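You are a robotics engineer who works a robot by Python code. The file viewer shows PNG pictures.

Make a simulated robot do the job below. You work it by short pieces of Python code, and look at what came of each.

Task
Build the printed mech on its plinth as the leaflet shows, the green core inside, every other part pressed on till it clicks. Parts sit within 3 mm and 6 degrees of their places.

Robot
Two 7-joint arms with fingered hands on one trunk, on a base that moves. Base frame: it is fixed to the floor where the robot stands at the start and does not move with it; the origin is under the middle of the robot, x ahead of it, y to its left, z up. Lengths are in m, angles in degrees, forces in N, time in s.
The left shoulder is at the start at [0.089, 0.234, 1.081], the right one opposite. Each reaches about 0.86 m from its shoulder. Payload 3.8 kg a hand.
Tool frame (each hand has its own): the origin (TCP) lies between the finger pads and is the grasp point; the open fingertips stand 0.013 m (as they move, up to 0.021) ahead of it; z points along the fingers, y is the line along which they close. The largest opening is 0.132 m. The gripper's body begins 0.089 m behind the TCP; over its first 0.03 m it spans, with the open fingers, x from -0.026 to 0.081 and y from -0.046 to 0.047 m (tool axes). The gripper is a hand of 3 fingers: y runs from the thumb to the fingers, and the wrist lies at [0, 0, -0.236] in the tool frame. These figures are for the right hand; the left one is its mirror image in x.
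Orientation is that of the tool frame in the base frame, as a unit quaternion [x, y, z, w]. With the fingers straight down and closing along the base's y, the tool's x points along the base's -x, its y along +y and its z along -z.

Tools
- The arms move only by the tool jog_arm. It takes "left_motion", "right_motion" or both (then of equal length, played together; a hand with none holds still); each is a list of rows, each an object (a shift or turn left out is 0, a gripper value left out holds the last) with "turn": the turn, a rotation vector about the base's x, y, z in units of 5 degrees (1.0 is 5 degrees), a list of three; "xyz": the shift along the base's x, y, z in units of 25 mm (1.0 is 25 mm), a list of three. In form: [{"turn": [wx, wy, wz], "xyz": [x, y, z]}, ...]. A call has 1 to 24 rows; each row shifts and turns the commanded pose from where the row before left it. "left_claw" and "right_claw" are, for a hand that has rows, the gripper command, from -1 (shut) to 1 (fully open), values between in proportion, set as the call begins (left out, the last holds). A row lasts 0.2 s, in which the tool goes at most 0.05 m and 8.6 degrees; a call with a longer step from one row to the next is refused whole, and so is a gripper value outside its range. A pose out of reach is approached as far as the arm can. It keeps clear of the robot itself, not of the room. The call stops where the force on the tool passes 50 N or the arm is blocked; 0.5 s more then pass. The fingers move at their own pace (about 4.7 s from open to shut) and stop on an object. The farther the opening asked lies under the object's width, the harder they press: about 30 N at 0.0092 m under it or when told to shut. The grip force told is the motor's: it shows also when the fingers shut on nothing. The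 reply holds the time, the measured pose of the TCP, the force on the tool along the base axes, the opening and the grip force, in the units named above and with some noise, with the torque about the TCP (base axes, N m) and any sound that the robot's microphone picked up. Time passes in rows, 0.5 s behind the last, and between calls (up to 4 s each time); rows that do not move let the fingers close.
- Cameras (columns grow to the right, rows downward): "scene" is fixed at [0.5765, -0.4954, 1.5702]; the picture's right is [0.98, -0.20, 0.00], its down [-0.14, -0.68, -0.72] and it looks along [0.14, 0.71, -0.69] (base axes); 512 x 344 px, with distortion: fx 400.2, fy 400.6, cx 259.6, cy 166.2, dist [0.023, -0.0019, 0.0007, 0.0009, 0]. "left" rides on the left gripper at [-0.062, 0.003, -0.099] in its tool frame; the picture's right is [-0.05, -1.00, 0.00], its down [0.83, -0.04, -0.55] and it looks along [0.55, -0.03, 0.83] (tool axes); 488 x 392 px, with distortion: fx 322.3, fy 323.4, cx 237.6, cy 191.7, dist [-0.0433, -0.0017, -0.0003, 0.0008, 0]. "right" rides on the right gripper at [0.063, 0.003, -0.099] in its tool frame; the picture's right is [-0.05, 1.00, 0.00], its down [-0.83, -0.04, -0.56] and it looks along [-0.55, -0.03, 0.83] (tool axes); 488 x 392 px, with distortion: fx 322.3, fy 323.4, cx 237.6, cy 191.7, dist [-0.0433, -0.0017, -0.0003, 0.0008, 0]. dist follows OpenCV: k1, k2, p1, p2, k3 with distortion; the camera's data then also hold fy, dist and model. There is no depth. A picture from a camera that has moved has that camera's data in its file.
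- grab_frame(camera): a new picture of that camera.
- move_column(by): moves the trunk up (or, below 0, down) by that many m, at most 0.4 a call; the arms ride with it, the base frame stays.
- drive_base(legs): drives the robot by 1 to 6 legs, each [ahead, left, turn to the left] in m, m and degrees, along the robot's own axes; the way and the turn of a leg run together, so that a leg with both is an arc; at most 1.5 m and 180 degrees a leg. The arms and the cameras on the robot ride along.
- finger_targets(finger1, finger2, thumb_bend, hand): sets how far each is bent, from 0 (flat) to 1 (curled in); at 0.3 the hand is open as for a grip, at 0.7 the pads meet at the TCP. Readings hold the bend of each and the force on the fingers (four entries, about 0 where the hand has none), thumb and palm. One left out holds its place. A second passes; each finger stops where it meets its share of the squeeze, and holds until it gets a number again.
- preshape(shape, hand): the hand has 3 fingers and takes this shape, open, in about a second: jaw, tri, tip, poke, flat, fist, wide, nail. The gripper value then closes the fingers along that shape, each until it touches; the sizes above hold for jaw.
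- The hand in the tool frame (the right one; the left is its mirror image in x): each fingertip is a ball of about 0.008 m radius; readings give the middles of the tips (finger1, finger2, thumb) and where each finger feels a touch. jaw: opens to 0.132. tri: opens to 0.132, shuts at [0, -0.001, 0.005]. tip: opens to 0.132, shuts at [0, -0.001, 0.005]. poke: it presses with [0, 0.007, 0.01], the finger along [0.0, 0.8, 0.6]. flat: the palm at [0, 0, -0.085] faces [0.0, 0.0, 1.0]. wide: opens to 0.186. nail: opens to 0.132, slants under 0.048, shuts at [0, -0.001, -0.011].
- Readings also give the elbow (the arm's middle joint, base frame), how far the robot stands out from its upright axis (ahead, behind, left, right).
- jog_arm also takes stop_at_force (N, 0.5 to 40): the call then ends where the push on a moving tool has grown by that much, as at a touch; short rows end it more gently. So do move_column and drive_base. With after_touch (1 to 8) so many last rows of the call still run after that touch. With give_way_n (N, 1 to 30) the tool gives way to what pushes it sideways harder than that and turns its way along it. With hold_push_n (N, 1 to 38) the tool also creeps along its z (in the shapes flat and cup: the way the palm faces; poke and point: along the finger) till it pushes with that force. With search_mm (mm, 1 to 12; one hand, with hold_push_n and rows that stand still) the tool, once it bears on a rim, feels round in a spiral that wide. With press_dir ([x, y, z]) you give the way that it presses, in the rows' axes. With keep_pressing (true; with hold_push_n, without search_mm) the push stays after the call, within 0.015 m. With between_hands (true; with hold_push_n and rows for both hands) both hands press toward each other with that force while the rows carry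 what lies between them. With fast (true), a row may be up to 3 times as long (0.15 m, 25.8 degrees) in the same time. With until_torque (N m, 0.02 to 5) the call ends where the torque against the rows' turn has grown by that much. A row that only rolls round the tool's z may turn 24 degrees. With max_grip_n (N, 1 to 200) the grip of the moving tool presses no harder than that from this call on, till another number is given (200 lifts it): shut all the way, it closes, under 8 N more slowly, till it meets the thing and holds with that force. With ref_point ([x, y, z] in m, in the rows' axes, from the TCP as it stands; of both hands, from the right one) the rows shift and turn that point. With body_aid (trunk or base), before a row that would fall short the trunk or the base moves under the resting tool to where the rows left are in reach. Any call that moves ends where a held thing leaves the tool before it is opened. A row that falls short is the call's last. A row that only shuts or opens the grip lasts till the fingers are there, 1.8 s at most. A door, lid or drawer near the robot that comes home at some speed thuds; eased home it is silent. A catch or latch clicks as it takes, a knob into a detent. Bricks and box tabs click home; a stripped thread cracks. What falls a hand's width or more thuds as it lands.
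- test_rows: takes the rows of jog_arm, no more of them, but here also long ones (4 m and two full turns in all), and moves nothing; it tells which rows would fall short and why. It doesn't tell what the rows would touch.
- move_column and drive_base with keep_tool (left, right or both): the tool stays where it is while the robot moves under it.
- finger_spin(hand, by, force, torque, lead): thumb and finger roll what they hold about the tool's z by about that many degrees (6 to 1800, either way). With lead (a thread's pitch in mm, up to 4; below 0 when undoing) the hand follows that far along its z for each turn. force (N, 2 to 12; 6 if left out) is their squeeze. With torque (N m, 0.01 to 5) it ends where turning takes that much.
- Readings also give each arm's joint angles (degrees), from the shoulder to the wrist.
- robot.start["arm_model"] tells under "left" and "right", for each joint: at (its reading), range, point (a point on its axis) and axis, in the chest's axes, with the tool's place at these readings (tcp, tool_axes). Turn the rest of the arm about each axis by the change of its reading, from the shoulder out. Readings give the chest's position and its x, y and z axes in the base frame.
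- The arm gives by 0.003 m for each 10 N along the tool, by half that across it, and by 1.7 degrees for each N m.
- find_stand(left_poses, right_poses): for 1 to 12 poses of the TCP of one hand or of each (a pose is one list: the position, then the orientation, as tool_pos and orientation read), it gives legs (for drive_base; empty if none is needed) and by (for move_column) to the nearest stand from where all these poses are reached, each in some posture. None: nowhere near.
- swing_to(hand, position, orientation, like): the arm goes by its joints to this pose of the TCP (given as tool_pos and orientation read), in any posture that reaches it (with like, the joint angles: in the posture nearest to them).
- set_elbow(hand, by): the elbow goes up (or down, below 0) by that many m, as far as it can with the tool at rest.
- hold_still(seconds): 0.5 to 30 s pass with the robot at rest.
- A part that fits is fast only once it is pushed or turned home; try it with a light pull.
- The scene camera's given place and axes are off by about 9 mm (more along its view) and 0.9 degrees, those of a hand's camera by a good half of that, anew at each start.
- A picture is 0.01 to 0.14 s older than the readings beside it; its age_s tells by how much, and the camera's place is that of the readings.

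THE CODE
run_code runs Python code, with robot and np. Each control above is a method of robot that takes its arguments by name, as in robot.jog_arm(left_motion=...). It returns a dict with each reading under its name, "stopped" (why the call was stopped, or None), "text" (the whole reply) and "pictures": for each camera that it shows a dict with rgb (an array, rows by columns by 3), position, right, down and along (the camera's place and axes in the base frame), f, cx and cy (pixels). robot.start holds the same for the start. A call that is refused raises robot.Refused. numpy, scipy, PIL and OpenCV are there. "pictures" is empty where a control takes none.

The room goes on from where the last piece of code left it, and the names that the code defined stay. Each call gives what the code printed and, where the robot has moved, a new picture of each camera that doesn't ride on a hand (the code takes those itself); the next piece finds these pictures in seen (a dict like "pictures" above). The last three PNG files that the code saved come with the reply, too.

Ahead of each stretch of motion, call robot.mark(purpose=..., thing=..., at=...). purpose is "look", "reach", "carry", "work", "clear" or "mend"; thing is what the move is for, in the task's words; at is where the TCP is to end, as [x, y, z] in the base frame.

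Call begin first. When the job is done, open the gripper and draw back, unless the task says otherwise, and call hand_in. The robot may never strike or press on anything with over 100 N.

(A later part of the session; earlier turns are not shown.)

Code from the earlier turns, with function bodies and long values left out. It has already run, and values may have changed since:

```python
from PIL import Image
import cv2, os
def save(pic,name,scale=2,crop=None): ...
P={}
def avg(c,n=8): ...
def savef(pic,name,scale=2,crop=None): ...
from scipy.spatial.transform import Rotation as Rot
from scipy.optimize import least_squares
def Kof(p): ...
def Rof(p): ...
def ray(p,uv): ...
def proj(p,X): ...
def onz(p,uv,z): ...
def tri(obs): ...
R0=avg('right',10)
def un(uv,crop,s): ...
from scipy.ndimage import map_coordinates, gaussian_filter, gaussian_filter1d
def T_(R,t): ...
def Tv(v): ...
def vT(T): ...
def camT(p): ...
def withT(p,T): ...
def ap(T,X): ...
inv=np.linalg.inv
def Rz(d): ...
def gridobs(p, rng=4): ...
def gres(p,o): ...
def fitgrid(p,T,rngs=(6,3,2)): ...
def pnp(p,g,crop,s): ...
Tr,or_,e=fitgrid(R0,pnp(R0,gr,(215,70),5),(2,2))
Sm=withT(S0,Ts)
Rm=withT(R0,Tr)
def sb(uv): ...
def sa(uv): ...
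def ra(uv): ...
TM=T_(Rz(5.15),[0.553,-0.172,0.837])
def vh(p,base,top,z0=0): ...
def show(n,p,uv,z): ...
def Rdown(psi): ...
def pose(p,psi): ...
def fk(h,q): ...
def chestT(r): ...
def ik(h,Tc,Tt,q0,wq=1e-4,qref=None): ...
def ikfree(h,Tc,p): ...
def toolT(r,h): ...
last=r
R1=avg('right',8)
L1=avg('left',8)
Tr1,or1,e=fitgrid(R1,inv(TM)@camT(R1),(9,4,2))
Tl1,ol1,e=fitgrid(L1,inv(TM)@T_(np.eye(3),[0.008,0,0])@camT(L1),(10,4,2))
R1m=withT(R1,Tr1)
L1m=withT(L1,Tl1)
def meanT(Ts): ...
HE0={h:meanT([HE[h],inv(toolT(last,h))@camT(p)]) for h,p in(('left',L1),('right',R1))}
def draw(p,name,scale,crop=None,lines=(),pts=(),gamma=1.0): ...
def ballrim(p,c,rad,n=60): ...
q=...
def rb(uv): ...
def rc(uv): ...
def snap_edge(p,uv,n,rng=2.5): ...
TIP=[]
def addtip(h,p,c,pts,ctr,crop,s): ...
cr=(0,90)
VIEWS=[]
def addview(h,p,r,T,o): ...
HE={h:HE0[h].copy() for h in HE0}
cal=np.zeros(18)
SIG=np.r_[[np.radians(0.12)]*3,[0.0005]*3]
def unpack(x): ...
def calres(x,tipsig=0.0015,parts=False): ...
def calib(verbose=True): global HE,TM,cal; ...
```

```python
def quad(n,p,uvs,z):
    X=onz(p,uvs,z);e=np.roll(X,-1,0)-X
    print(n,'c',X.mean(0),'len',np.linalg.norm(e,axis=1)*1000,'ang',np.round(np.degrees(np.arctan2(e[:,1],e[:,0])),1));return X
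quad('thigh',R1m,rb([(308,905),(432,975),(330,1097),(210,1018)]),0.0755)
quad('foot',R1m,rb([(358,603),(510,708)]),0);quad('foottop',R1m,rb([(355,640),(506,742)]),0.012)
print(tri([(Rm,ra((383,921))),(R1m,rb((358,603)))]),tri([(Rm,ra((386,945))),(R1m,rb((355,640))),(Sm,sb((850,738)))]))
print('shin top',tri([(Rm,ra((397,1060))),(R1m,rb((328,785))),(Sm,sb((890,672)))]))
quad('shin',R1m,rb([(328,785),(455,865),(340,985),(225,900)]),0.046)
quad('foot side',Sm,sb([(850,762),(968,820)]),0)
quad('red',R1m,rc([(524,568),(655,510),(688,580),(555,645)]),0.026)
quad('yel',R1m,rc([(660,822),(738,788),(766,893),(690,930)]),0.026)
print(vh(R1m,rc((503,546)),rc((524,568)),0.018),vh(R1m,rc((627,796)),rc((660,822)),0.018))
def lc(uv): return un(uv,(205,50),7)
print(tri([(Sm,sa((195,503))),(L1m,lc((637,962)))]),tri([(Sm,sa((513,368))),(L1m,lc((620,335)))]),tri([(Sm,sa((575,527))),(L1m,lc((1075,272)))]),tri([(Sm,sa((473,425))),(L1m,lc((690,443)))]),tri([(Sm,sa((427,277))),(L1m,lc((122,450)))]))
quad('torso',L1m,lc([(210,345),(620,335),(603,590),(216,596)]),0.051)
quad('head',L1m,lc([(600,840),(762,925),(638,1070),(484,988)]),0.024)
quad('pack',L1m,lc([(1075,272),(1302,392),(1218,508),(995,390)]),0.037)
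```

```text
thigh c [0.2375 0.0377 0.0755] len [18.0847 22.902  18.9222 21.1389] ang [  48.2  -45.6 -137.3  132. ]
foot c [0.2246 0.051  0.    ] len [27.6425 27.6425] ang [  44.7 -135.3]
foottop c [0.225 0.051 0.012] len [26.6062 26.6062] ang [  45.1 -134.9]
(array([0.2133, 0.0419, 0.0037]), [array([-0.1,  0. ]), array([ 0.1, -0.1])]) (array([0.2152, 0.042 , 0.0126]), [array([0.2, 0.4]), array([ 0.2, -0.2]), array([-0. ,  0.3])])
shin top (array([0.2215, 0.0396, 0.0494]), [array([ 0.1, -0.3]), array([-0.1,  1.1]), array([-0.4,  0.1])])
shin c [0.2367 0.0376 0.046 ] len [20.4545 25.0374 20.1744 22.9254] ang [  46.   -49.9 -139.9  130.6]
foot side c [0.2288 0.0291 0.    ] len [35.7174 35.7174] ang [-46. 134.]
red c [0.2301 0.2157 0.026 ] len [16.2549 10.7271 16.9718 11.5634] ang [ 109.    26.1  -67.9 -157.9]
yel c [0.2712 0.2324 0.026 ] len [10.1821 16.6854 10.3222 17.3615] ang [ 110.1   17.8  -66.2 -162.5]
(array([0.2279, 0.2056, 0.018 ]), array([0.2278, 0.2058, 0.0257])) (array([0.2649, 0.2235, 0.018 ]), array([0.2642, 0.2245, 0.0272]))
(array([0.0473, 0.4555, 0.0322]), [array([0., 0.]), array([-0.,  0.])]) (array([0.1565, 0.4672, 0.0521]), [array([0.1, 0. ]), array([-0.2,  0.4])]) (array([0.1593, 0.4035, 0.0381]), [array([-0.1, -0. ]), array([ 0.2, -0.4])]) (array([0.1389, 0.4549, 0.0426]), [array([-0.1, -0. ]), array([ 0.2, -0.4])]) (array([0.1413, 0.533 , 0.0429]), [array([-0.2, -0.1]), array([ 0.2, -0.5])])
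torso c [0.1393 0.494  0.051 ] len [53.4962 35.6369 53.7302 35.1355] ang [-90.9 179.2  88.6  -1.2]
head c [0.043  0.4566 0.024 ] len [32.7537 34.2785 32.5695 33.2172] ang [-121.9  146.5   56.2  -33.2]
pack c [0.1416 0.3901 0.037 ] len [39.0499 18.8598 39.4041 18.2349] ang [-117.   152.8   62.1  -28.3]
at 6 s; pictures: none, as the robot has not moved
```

```python
import itertools
def Tp(v): # x,y,z (mm), yaw, rx, ry (deg)
    return T_(Rz(v[3])@Rot.from_rotvec(np.radians([v[4],v[5],0])).as_matrix(),np.array(v[:3])/1000)
def pT(T):
    yaw=np.degrees(np.arctan2(T[1,0],T[0,0]));e=np.degrees(Rot.from_matrix(Rz(-yaw)@T[:3,:3]).as_rotvec());return np.r_[T[:3,3]*1000,yaw,e[0],e[1]]
def edges(boxes):
    E=[]
    for b in boxes:
        b=np.array(b[:6],float).reshape(3,2)/1000
        for ax in range(3):
            o=[k for k in range(3) if k!=ax]
            for i,j in itertools.product((0,1),(0,1)):
                A=np.zeros((2,3));A[:,ax]=b[ax];A[:,o[0]]=b[o[0],i];A[:,o[1]]=b[o[1],j];E.append(A)
    return np.array(E)
def visible(X,c,boxes,eps=0.00005):
    ok=np.ones(len(X),bool);d=c-X;d[np.abs(d)<1e-12]=1e-12
    for b in boxes:
        b=np.array(b[:6],float).reshape(3,2)/1000
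        t1=(b[:,0]+eps-X)/d;t2=(b[:,1]-eps-X)/d
        lo=np.minimum(t1,t2).max(1);hi=np.maximum(t1,t2).min(1);ok&=~((hi>lo)&(hi>0)&(lo<1))
    return ok
def wire(p,T,boxes):
    c=ap(inv(T),p['position']);out=[]
    for A in edges(boxes):
        X=A[0]+np.linspace(0.001,.999,21)[:,None]*(A[1]-A[0]);v=visible(X,c,boxes)
        v&=((ap(T,X)-p['position'])@p['along']>0.02)
        for i in range(20):
            if v[i] and v[i+1]: out.append(ap(T,X[i:i+2]))
    return out
def fingermask(p,dil=5):
    a=np.asarray(p['rgb'],float);m=(a[...,1]>a[...,0]*1.22+3)&(a[...,2]>a[...,0]*1.08)&(a[...,1]>a[...,2]*0.93)
    m=cv2.morphologyEx(m.astype(np.uint8),cv2.MORPH_OPEN,np.ones((3,3)))
    return cv2.dilate(m,np.ones((2*dil+1,2*dil+1)))>0
def edgeobs(p,T,boxes,rng,occ=(),thr=1.5,mask=True):
    E=edges(boxes);c=ap(inv(T),p['position']);img=16*np.sqrt(np.clip(np.asarray(p['rgb'],float),0,255));h,w=img.shape[:2];out=[]
    M=fingermask(p) if mask else np.zeros((h,w),bool)
    if 'mask' in p: M=M|p['mask']
    for k,A in enumerate(E):
        if len(boxes[k//12])>6: continue
        W=ap(T,A);cc=(W-p['position'])@Rof(p)
        if cc[:,2].min()<0.02 or np.abs(cc[:,:2]/cc[:,2:]).max()>1.6: continue
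        u=proj(p,W);Lp=np.linalg.norm(u[1]-u[0])
        if Lp<4: continue
        n_=int(np.clip(Lp/4,1,14));fs=0.12+0.76*(np.arange(n_)+.5)/n_
        X=A[0]+fs[:,None]*(A[1]-A[0]);v=visible(X,c,boxes)
        for To,bo in occ: v&=visible(ap(inv(To)@T,X),ap(inv(To),p['position']),bo,-0.0005)
        t=(u[1]-u[0])/Lp;n=np.array([-t[1],t[0]]);s=np.arange(-rng-2,rng+2.01,0.2)
        for f,uv in zip(fs[v],proj(p,ap(T,X[v]))):
            if not(4<uv[0]<w-5 and 4<uv[1]<h-5) or M[int(uv[1]),int(uv[0])]: continue
            Q=uv+s[:,None,None]*n+np.array([-1.2,0,1.2])[None,:,None]*t
            I=np.stack([map_coordinates(img[...,ch],[Q[...,1],Q[...,0]],order=1,mode='nearest').mean(1) for ch in range(3)],1)
            g=np.linalg.norm(gaussian_filter1d(I,3.5,axis=0,order=1,mode='nearest'),axis=1)*5
            pk=[i for i in range(10,len(s)-10) if g[i]>=g[i-1] and g[i]>g[i+1] and g[i]>thr]
            if not pk: continue
            m=max(pk,key=lambda i:g[i]*np.exp(-0.5*(s[i]/rng)**2))
            out.append(np.r_[k,f,uv+s[m]*n,n,min(1,g[m]/10)])
    return np.array(out).reshape(-1,7)
def fitpart(views,model,pose0,par0,psig,parsig,rngs=(4,2.5,2),occ=None,mask=True,verbose=True):
    x0=np.r_[pose0,par0].astype(float);sg=np.r_[psig,np.broadcast_to(parsig,len(par0))].astype(float);fr=sg>0;x=x0.copy()
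    for rng in rngs:
        O=[edgeobs(p,Tp(x[:6]),model(x[6:]),rng,occ[i] if occ else (),mask=mask) for i,p in enumerate(views)]
        def f(z):
            y=x0.copy();y[fr]=z;E=edges(model(y[6:]));T=Tp(y[:6]);R=[]
            for p,o in zip(views,O):
                if not len(o): continue
                A=E[o[:,0].astype(int)];X=A[:,0]+o[:,1:2]*(A[:,1]-A[:,0])
                R.append(((proj(p,ap(T,X))-o[:,2:4])*o[:,4:6]).sum(1)*o[:,6])
            return np.concatenate(R+[(z-x0[fr])/sg[fr]])
        r=least_squares(f,x[fr],loss='cauchy',f_scale=max(0.7,rng/3));x[fr]=r.x
    if verbose: print('n',[len(o) for o in O],'med',np.round(np.median(np.abs(r.fun)),2),'pose',np.round(x[:6],2),'par',np.round(x[6:],1))
    return x[:6],x[6:]
def montage(views,T,boxes,name,size=640,pad=10,gamma=0.8,extra=()):
    ims=[]
    for p in views:
        u=proj(p,ap(T,edges(boxes).reshape(-1,3)));h,w=p['rgb'].shape[:2]
        cr=(int(max(0,u[:,0].min()-pad)),int(max(0,u[:,1].min()-pad)),int(min(w,u[:,0].max()+pad)),int(min(h,u[:,1].max()+pad)))
        s=size/max(cr[2]-cr[0],cr[3]-cr[1]);L=wire(p,T,boxes)
        for Te,be in extra: L+=wire(p,Te,be)
        a=draw(p,None,s,cr,L,gamma=gamma);b=np.zeros((size+2,a.shape[1]+4,3),np.uint8);b[:a.shape[0],:a.shape[1]]=a;ims.append(b)
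    Image.fromarray(np.concatenate(ims,1)).save(name)
def mleg(q):
    fb,ff,fw,fh,sx,sy,sh,tx,ty,t0,t1,pw,ph,toe,kx,ky,k0,k1=q
    return [(-fb,ff,-fw,fw,0,fh),(-sx,sx,-sy,sy,fh,sh),(-tx+3,tx-3,-ty+1,ty-1,sh,t0,0),(-tx,tx,-ty,ty,t0,t1),(-pw,pw,-pw,pw,t1,ph),(ff,toe,-fw+1,fw-1,0,7),(sx,kx,-ky,ky,k0,k1)]
qleg=np.array([18,18,14,12.5,12,10.5,48,11,9.5,53,75.5,5,83.5,26,16,8,35,53.])
yl,qleg=fitpart([Sm,Rm,R1m],mleg,[237.4,37.9,0,-45.5,0,0],qleg,[3,3,0,5,0,0],2,rngs=(2.5,2,1.5))
montage([Sm,Rm,R1m],Tp(yl),mleg(qleg),'a.png')
rl,_=fitpart([Sm],mleg,[267.9,542.4,0,212,0,0],qleg,[3,3,0,15,0,0],0,rngs=(2.5,2,1.5))
montage([Sm],Tp(rl),mleg(qleg),'b.png')
def mpl(q):
    s,a,b,h=q
    return [(-a,a,-s-b,-s+b,0,h),(-b,b,s-a,s+a,0,h)]
pl,qpl=fitpart([Sm,R1m],mpl,[250.7,224.1,18,-67.9,0,0],[22.2,8,5,8],[3,3,2,5,0,0],1,rngs=(2,1.5))
montage([Sm,R1m],Tp(pl),mpl(qpl),'c.png')
```

```text
n [59, 78, 95] med 0.23 pose [237.14  37.87   0.   -46.71   0.     0.  ] par [17.8 17.7 13.9 11.5 12.3 11.1 46.  11.1  9.9 53.6 76.5  4.2 84.8 26.5 16.5  8.1 35.1 52.9]
n [30] med 0.44 pose [268.35 542.88   0.   205.63   0.     0.  ] par [17.8 17.7 13.9 11.5 12.3 11.1 46.  11.1  9.9 53.6 76.5  4.2 84.8 26.5 16.5  8.1 35.1 52.9]
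n [11, 30] med 0.15 pose [250.43 223.63  17.87 -69.24   0.     0.  ] par [22.   8.   5.2  8.3]
at 6 s; pictures: a.png, b.png, c.png
```

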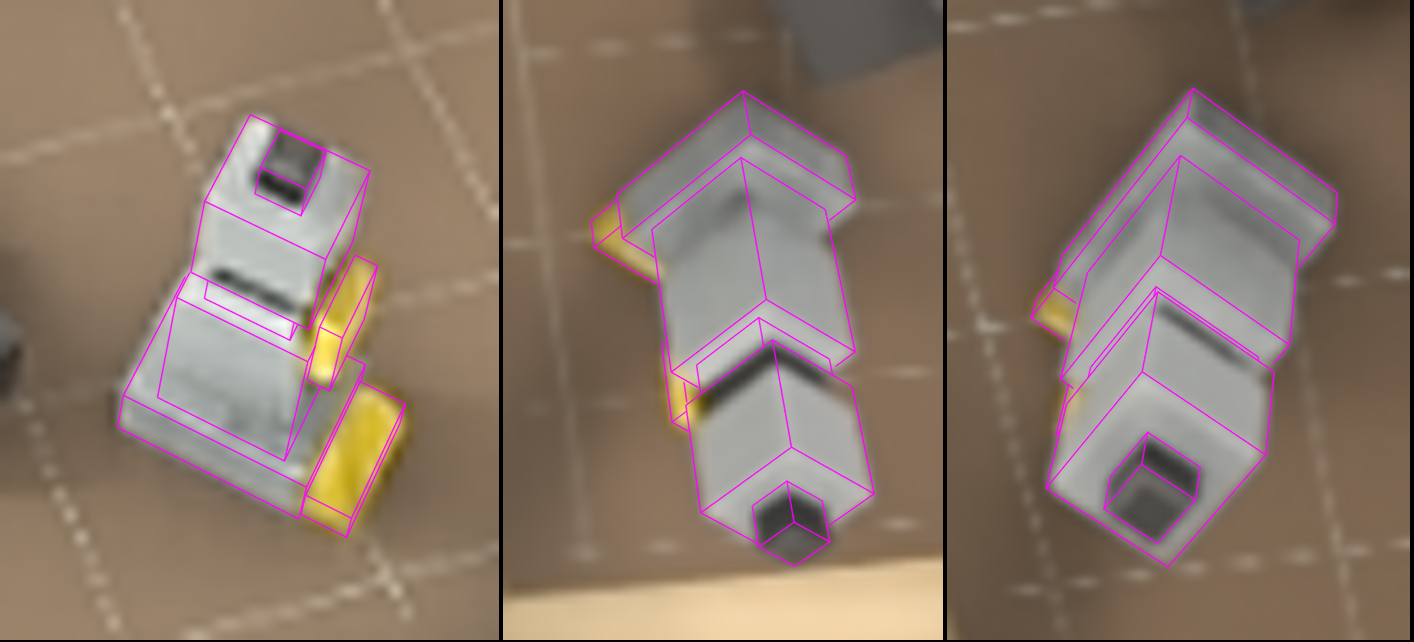

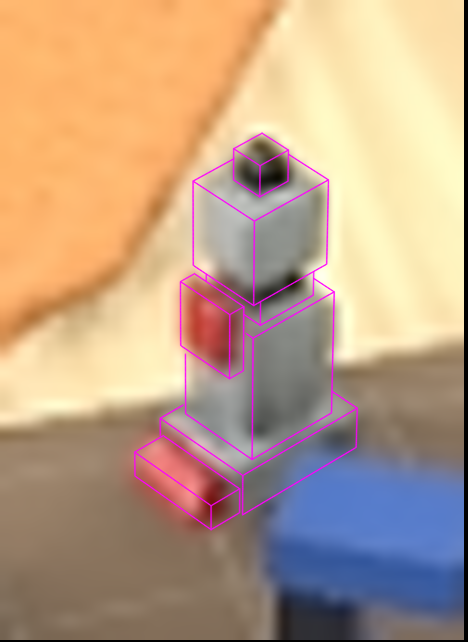

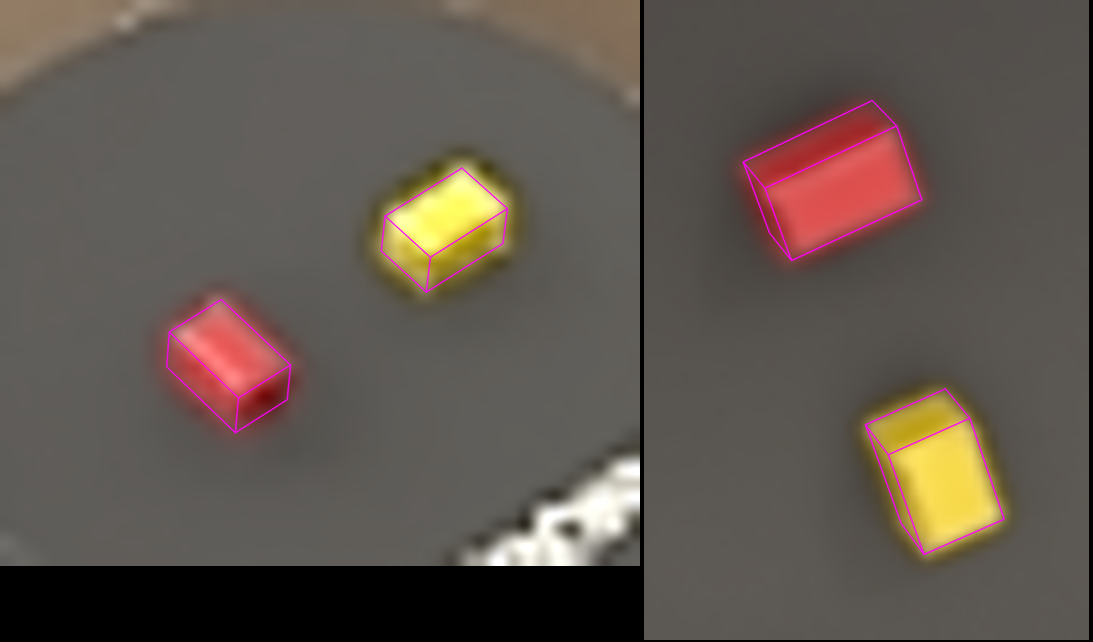

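```python
CMD={h:meanT([toolT(last,h),camT(p)@inv(HE0[h])]) for h,p in(('left',L1),('right',R1))}
def claw(w): return float(np.clip(w/0.132*2-1,-1,1))
def Td(p,psi): return T_(Rdown(psi),np.array(p,float))
def psiof(T): return np.degrees(np.arctan2(T[1,1],T[0,1]))
def path(T0,T1,n,via=(),dpsi=None,rot=(0,1),blend=0.03,ease=True):
    Pts=np.array([T0[:3,3],*via,T1[:3,3]]);d=np.r_[0,np.cumsum(np.linalg.norm(np.diff(Pts,axis=0),axis=1))];L=max(d[-1],1e-9)
    s=np.linspace(0,L,401);Q=np.stack([np.interp(s,d,Pts[:,k]) for k in range(3)],1)
    if len(via):
        E=np.r_[2*Q[0]-Q[:0:-1],Q,2*Q[-1]-Q[-2::-1]];Q=gaussian_filter1d(E,blend/2/L*400,axis=0)[400:801]
    t=np.arange(1,n+1)/n
    u=(0.3*t+0.7*t*t*(3-2*t)) if ease else t
    dp=(psiof(T1)-psiof(T0)+180)%360-180
    if dpsi is not None: dp+=360*round((dpsi-dp)/360)
    rest=Rot.from_matrix(T1[:3,:3]@(Rz(dp)@T0[:3,:3]).T).as_rotvec();out=[]
    for a,tt in zip(u,t):
        b=np.clip((tt-rot[0])/(rot[1]-rot[0]),0,1);b=0.7*b+0.3*b*b*(3-2*b)
        out.append(T_(Rot.from_rotvec(rest*b).as_matrix()@Rz(dp*b)@T0[:3,:3],[np.interp(a*L,s,Q[:,k]) for k in range(3)]))
    return out
def rows(T0,Ts):
    R=[]
    for T in Ts:
        R.append({'xyz':[float(x) for x in (T[:3,3]-T0[:3,3])/0.025],'turn':[float(x) for x in np.degrees(Rot.from_matrix(T[:3,:3]@T0[:3,:3].T).as_rotvec())/5]});T0=T
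    return R
KEYS=set(robot.start.keys())
def brief(r,hs):
    for h in hs:
        T=toolT(r,h);print(h,'pos',T[:3,3],'err mm',np.round((T[:3,3]-CMD[h][:3,3])*1000,1),'rot err',np.round(np.degrees(Rot.from_matrix(T[:3,:3]@CMD[h][:3,:3].T).as_rotvec()),2),'psi',round(psiof(T),1))
        print('  F',r[h+'_wrist_force'],'M',r[h+'_torque'],'open',r[h+'_opening'],'grip',r[h+'_finger_force'],r[h+'_finger forces'],'\n  tips',r[h+'_fingertips'],'q',r[h+'_joint angles'])
    print('t',r['clock'],'stopped',r['stopped'],{k:v for k,v in r.items() if k not in KEYS})
    for l in r['text'].split('\n'):
        if l.split(':')[0] not in r: print('  >',l)
def play(paths,claws={},quiet=False,**kw):
    global last
    n=max(len(v) for v in paths.values())
    for i in range(0,n,24):
        a={h+'_motion':rows(CMD[h],v[i:i+24]) for h,v in paths.items()}
        if i==0: a.update({h+'_claw':c for h,c in claws.items()})
        r=robot.jog_arm(**a,**kw);last=r
        for h,v in paths.items(): CMD[h]=v[i:i+24][-1].copy()
        if r['stopped']: break
    if not quiet: brief(r,paths)
    if r['stopped'] or 'hold_push_n' in kw or 'give_way_n' in kw:
        for h in paths: CMD[h]=toolT(r,h)
    return r
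def look(h,n=5,add=True,rngs=(8,4,2)):
    p=avg(h,n);Tt=meanT([toolT(last,h),camT(p)@inv(HE0[h])]);T0=inv(TM)@Tt@HE[h]
    try:
        T,o,e=fitgrid(p,T0,rngs)
    except Exception as ex:
        print('no grid',ex);T,o,e=T0,np.zeros((0,7)),0
    d=vT(inv(T0)@T);print(h,'grid n',len(o),'rms',round(e,2),'d deg',np.round(np.degrees(d[:3]),2),'mm',np.round(d[3:]*1000,1))
    if len(o)>=10 and add: addview(h,p,last,T,o)
    if len(o):
        r=least_squares(lambda v:np.r_[gres(withT(p,inv(TM)@Tt@Tv(v)@HE[h]),o)/0.25,v/SIG/1.5],np.zeros(6),x_scale=0.001,loss='soft_l1',f_scale=2);T=inv(TM)@Tt@Tv(r.x)@HE[h]
    q=withT(p,T);q['h']=h;q['Tt']=Tt;return q
def B(v): return ap(TM,np.array(v[:3])/1000)
def yawM(): return np.degrees(np.arctan2(TM[1,0],TM[0,0]))
Tr_=Td(B([yl[0],yl[1],112]),yl[3]+yawM()+180);Tl_=Td(B([rl[0],rl[1],112]),rl[3]+yawM()+180)
ps={'right':path(CMD['right'],Tr_,14),'left':path(CMD['left'],Tl_,14)}
print(robot.test_rows(**{h+'_motion':rows(CMD[h],v) for h,v in ps.items()})['text'])
robot.mark(purpose='reach',thing='the two legs',at=Tr_[:3,3].tolist())
play(ps,{'left':claw(0.062),'right':claw(0.062)})
R2=look('right');L2=look('left');calib()
draw(R2,'a.png',2.5,lines=wire(R2,Tp(yl),mleg(qleg)));draw(L2,'b.png',2.5,lines=wire(L2,Tp(rl),mleg(qleg)))
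```

```text
every row is in reach
left fingertips at the last pose, as now bent (base frame): [[0.842, 0.424, 0.946], [0.829, 0.445, 0.946], [0.708, 0.358, 0.947]]
right fingertips at the last pose, as now bent (base frame): [[0.721, -0.07, 0.945], [0.737, -0.052, 0.945], [0.84, -0.159, 0.946]]
right pos [ 0.7832 -0.1093  0.9509] err mm [-2.   0.2  0.4] rot err [-0.05  0.1  -0.02] psi 138.4
  F [0.3, 0.4, 0.4] M [0.04, -0.01, 0.0] open 0.0617 grip 0.1 [0.0, 0.0, 0.0, 0.1, 0.1, 0.1] 
  tips [[0.013, 0.0385, 0.0046], [-0.0121, 0.0394, 0.0043], [-0.0001, -0.0397, 0.0041]] q [117.2, 64.9, -72.0, 85.1, -79.9, 97.9, 89.0]
left pos [0.7721 0.3968 0.9498] err mm [ 1.1  0.5 -0.7] rot err [-0.16 -0.04  0.04] psi 30.8
  F [0.8, 0.3, -0.3] M [-0.02, 0.01, 0.01] open 0.0614 grip 0.1 [0.1, 0.0, 0.0, 0.0, 0.0, 0.1] 
  tips [[-0.012, 0.0379, 0.0064], [0.012, 0.0381, 0.006], [0.0007, -0.0401, 0.0048]] q [111.3, 75.3, -67.1, 88.0, -80.7, 99.1, -109.3]
t 9.5 stopped None {"left joints allow a turn about the tool's z of": [60.0, -280.0], "right joints allow a turn about the tool's z of": [80.0, -260.0], 'stops so far': 1}
right grid n 43 rms 0.08 d deg [ 0.14 -0.04  0.01] mm [ 0.6  0.6 -0.6]
left grid n 21 rms 0.07 d deg [-0.18 -0.3  -0.12] mm [ 0.6 -0.6 -1.3]
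TM [ 0.5527 -0.1686  0.8379] 5.2045764941103565 sd [0.0007 0.0006 0.0014] sc 1.0005 rad 0.0082
left [-0.0671  0.0021 -0.1002] [0.3577 0.2649 0.0308] sd [0.0006 0.0009 0.0012]
right [ 0.0641  0.0066 -0.1034] [ 0.3518 -0.1074 -0.1163] sd [0.0006 0.0009 0.0013]
views [1.2, 1.5, 1.1, 1.0, 1.3] tips [1.1, 0.7, 1.3, 1.2, 0.5, 0.8]
at 10 s; pictures: scene, a.png, b.png
```

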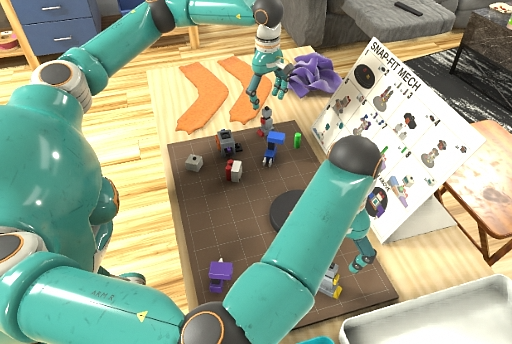

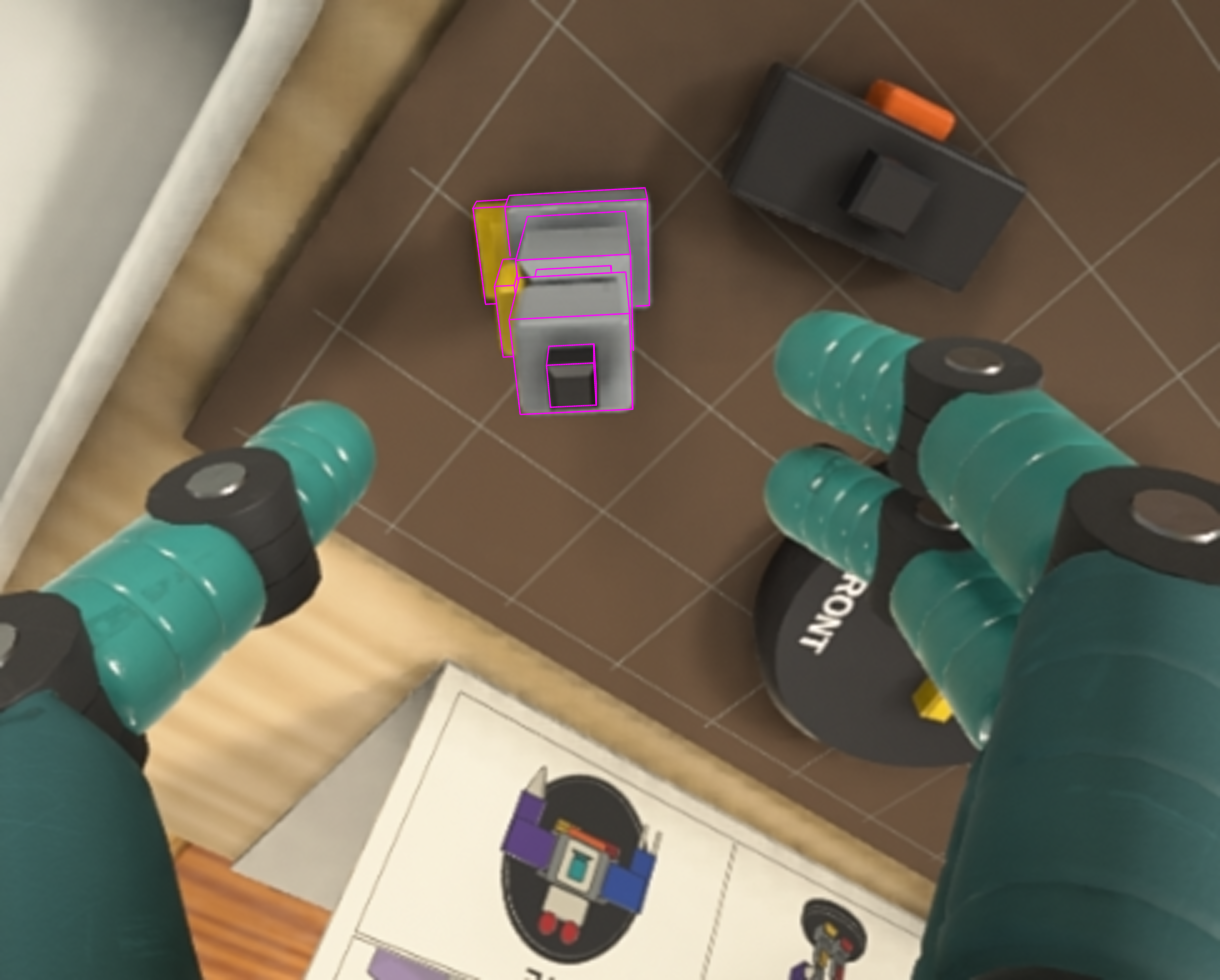

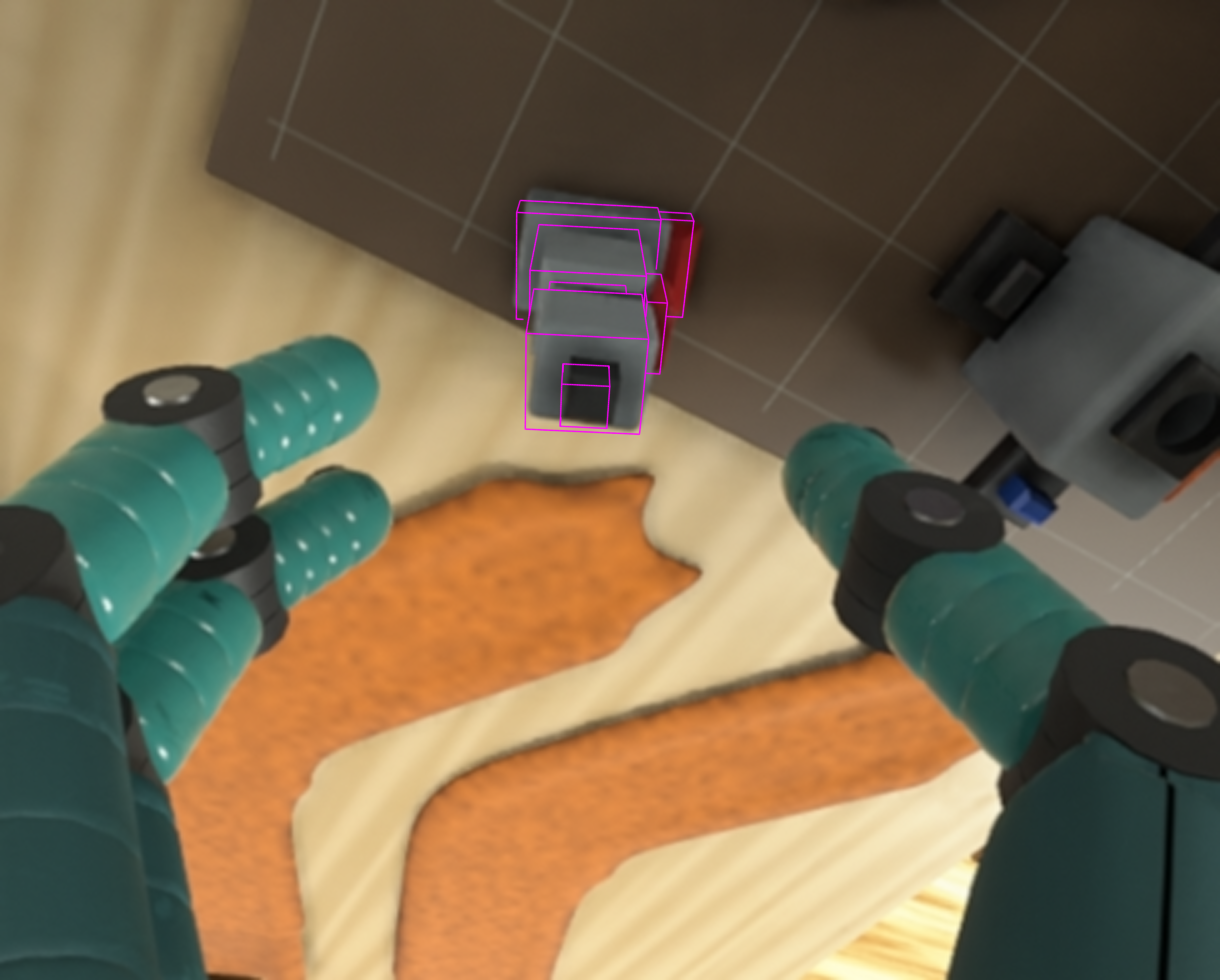

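```python
qleg=np.array([18,18,14,12,11,10.,48,11,10,54,76,4.5,84,26.5,15.5,8,35,53.])
yl,qleg=fitpart([Sm,Rm,R1m,R2],mleg,yl,qleg,[3,3,0,5,0,0],1,rngs=(2,1.5))
rl,_=fitpart([Sm,L2],mleg,[267.8,541.5,0,200,0,0],qleg,[3,3,0,15,0,0],0,rngs=(3,2,1.5))
montage([Rm,R1m,R2],Tp(yl),mleg(qleg),'a.png');montage([Sm,L2],Tp(rl),mleg(qleg),'b.png',gamma=0.6)
def toolM(q): return camT(q)@inv(HE[q['h']])
for q in(R2,L2):
    T=TM@toolM(q);print(q['h'],'vis-cmd',(T[:3,3]-CMD[q['h']][:3,3])*1000,np.degrees(Rot.from_matrix(T[:3,:3]@CMD[q['h']][:3,:3].T).as_rotvec()),'read-cmd',(q['Tt'][:3,3]-CMD[q['h']][:3,3])*1000)
ims=[]
for p in (R2,L2):
    h=p['h'];q=withT(p,HE[h]);ims.append(draw(q,None,4,(70,110,400,240),lines=[ballrim(q,np.array(c),0.0082) for c in last[h+'_fingertips']]))
Image.fromarray(np.concatenate(ims,0)).save('c.png')
```

```text
n [63, 75, 97, 192] med 0.23 pose [237.11  38.19   0.   -46.98   0.     0.  ] par [18.  18.2 14.  12.1 12.1 10.9 45.4 11.2  9.8 54.6 76.5  4.4 84.9 26.7 17.   7.8 35.2 52.8]
n [25, 198] med 0.3 pose [268.07 541.08   0.   199.78   0.     0.  ] par [18.  18.2 14.  12.1 12.1 10.9 45.4 11.2  9.8 54.6 76.5  4.4 84.9 26.7 17.   7.8 35.2 52.8]
right vis-cmd [-1.8577  0.0373 -0.1509] [-0.0988  0.2366 -0.0153] read-cmd [-1.6474 -0.1166 -0.2955]
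left vis-cmd [ 0.3365 -0.3299 -0.8525] [-0.1092 -0.1067  0.0514] read-cmd [ 0.2237 -0.1511 -0.9949]
at 10 s; pictures: a.png, b.png, c.png
```

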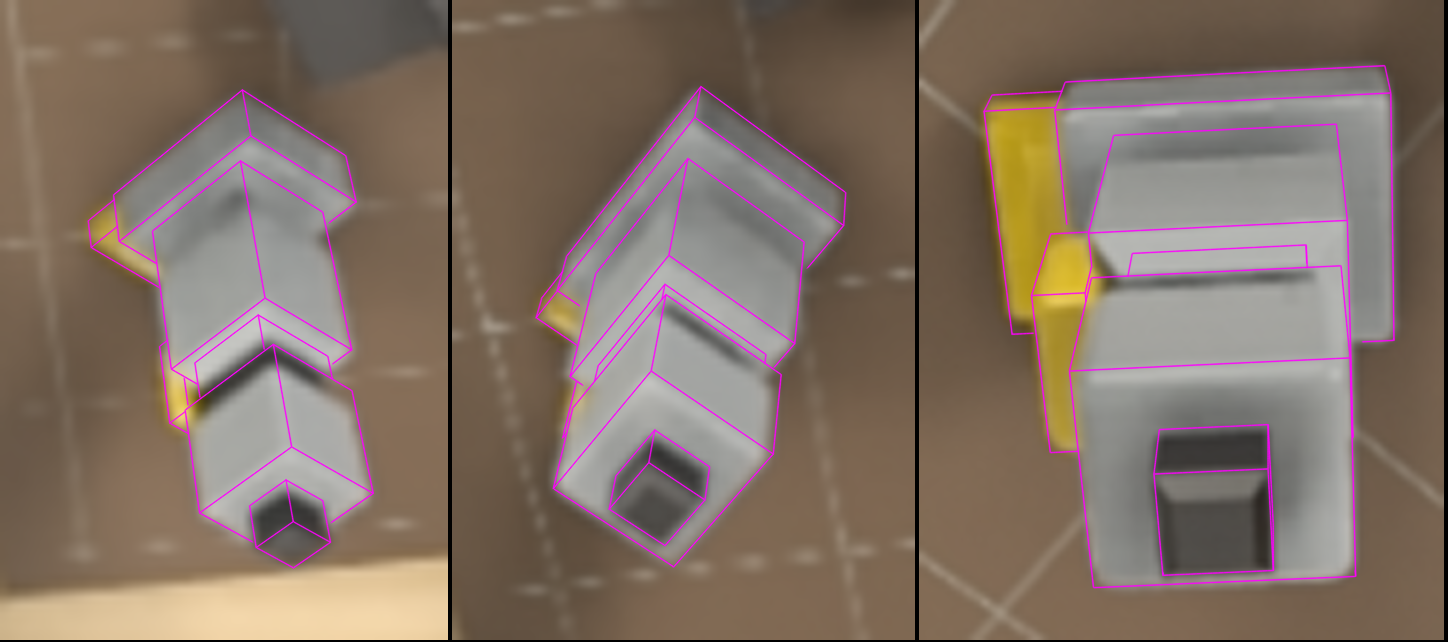

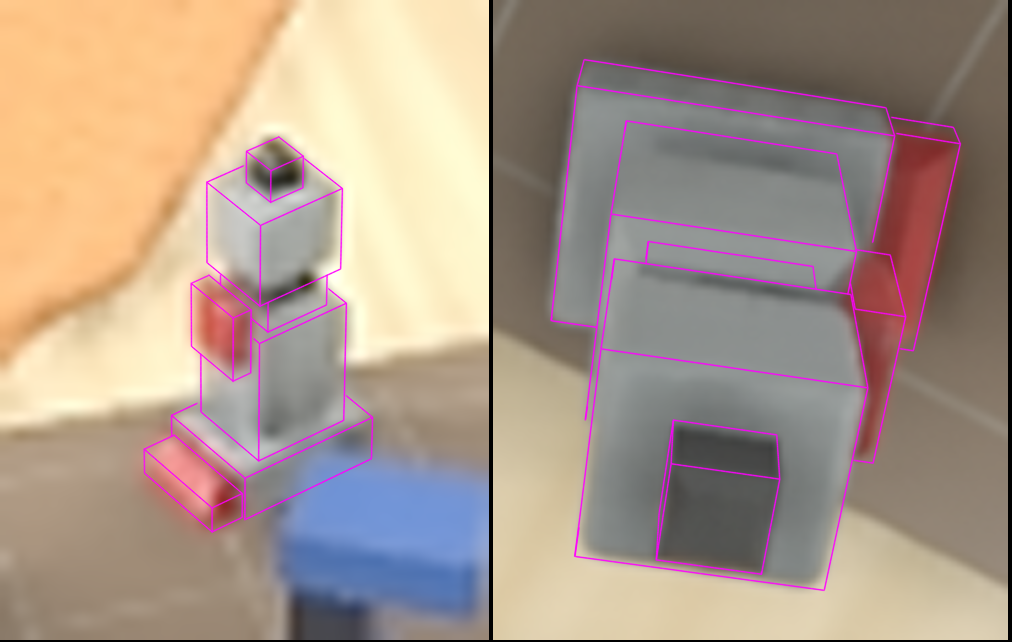

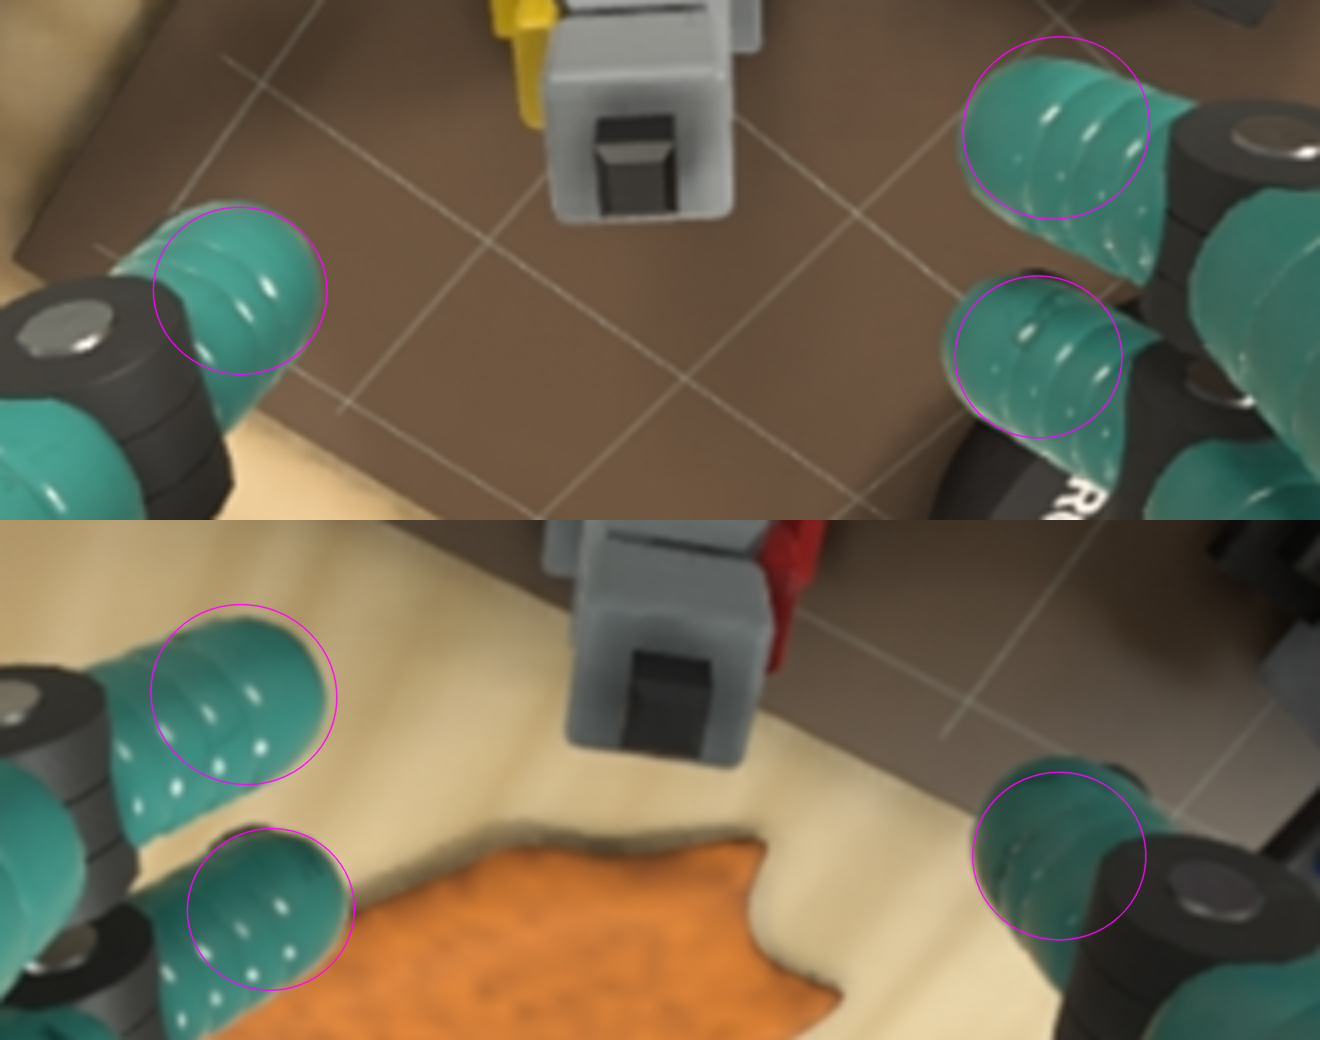

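```python
def sync(q): CMD[q['h']]=TM@toolM(q)
sync(R2);sync(L2)
def grasp(posev,local,dpsi):
    T=TM@Tp(posev);G_=Td(ap(T,np.array(local)/1000),posev[3]+yawM()+dpsi);G_[:3,3]+=0.0005*G_[:3,1];return G_
Tr_=grasp(yl,[0,0,28],180);Tl_=grasp(rl,[0,0,28],180)
robot.mark(purpose='reach',thing='the two legs',at=Tr_[:3,3].tolist())
play({'right':path(CMD['right'],Tr_,7,rot=(0,.5)),'left':path(CMD['left'],Tl_,7,rot=(0,.5))},{'left':claw(0.046),'right':claw(0.046)})
R3=look('right');L3=look('left');calib()
for q,T0 in((R3,Tr_),(L3,Tl_)): print(q['h'],'off in tool',vT(inv(T0)@TM@toolM(q))*np.r_[[57.3]*3,[1000]*3])
draw(R3,'a.png',2.5,lines=wire(R3,Tp(yl),mleg(qleg)));draw(L3,'b.png',2.5,lines=wire(L3,Tp(rl),mleg(qleg)))
```

```text
right pos [ 0.7857 -0.1085  0.8654] err mm [ 0.7  0.3 -0.5] rot err [ 0.29 -0.37  0.08] psi 138.3
  F [-0.1, -0.6, -0.8] M [-0.02, 0.03, -0.02] open 0.0451 grip 0.0 [0.1, 0.1, 0.1, 0.0, 0.0, 0.1] 
  tips [[0.0111, 0.0299, 0.0059], [-0.0126, 0.031, 0.0047], [-0.0001, -0.0321, 0.0033]] q [108.8, 64.3, -74.0, 88.3, -85.0, 88.7, 90.2]
left pos [0.7726 0.3961 0.8666] err mm [1.6 1.4 0.7] rot err [ 0.   -0.   -0.08] psi 24.9
  F [-0.1, -0.2, 0.5] M [0.02, 0.02, -0.01] open 0.0463 grip 0.1 [0.1, 0.1, 0.0, 0.1, 0.0, 0.0] 
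  tips [[-0.0121, 0.0309, 0.0048], [0.0116, 0.0307, 0.0051], [0.0001, -0.0318, 0.0043]] q [103.7, 74.7, -70.5, 91.2, -84.6, 89.2, -114.2]
t 11.3 stopped None {"left joints allow a turn about the tool's z of": [50.0, -280.0], "right joints allow a turn about the tool's z of": [80.0, -260.0], 'stops so far': 1}
right grid n 18 rms 0.07 d deg [ 0.07  0.06 -0.01] mm [ 0.  -0.3  0. ]
left grid n 11 rms 0.07 d deg [-0.13 -0.07 -0.07] mm [1.4 0.4 0.1]
TM [ 0.5527 -0.1685  0.838 ] 5.163139868310532 sd [0.0006 0.0006 0.0014] sc 1.0002 rad 0.0083
left [-0.0671  0.0017 -0.1003] [0.3604 0.2228 0.0396] sd [0.0005 0.0008 0.0012]
right [ 0.0642  0.0066 -0.1033] [ 0.3689 -0.1142 -0.0868] sd [0.0005 0.0009 0.0012]
views [1.4, 1.4, 1.4, 1.0, 1.8, 0.9, 1.7] tips [1.2, 0.6, 1.3, 1.1, 0.5, 0.9]
right off in tool [ 0.0363 -0.3651 -0.1356 -0.1212 -0.5377  0.3922]
left off in tool [ 0.0207  0.0496  0.0684 -0.1439  0.8537 -0.806 ]
at 11 s; pictures: scene, a.png, b.png
```

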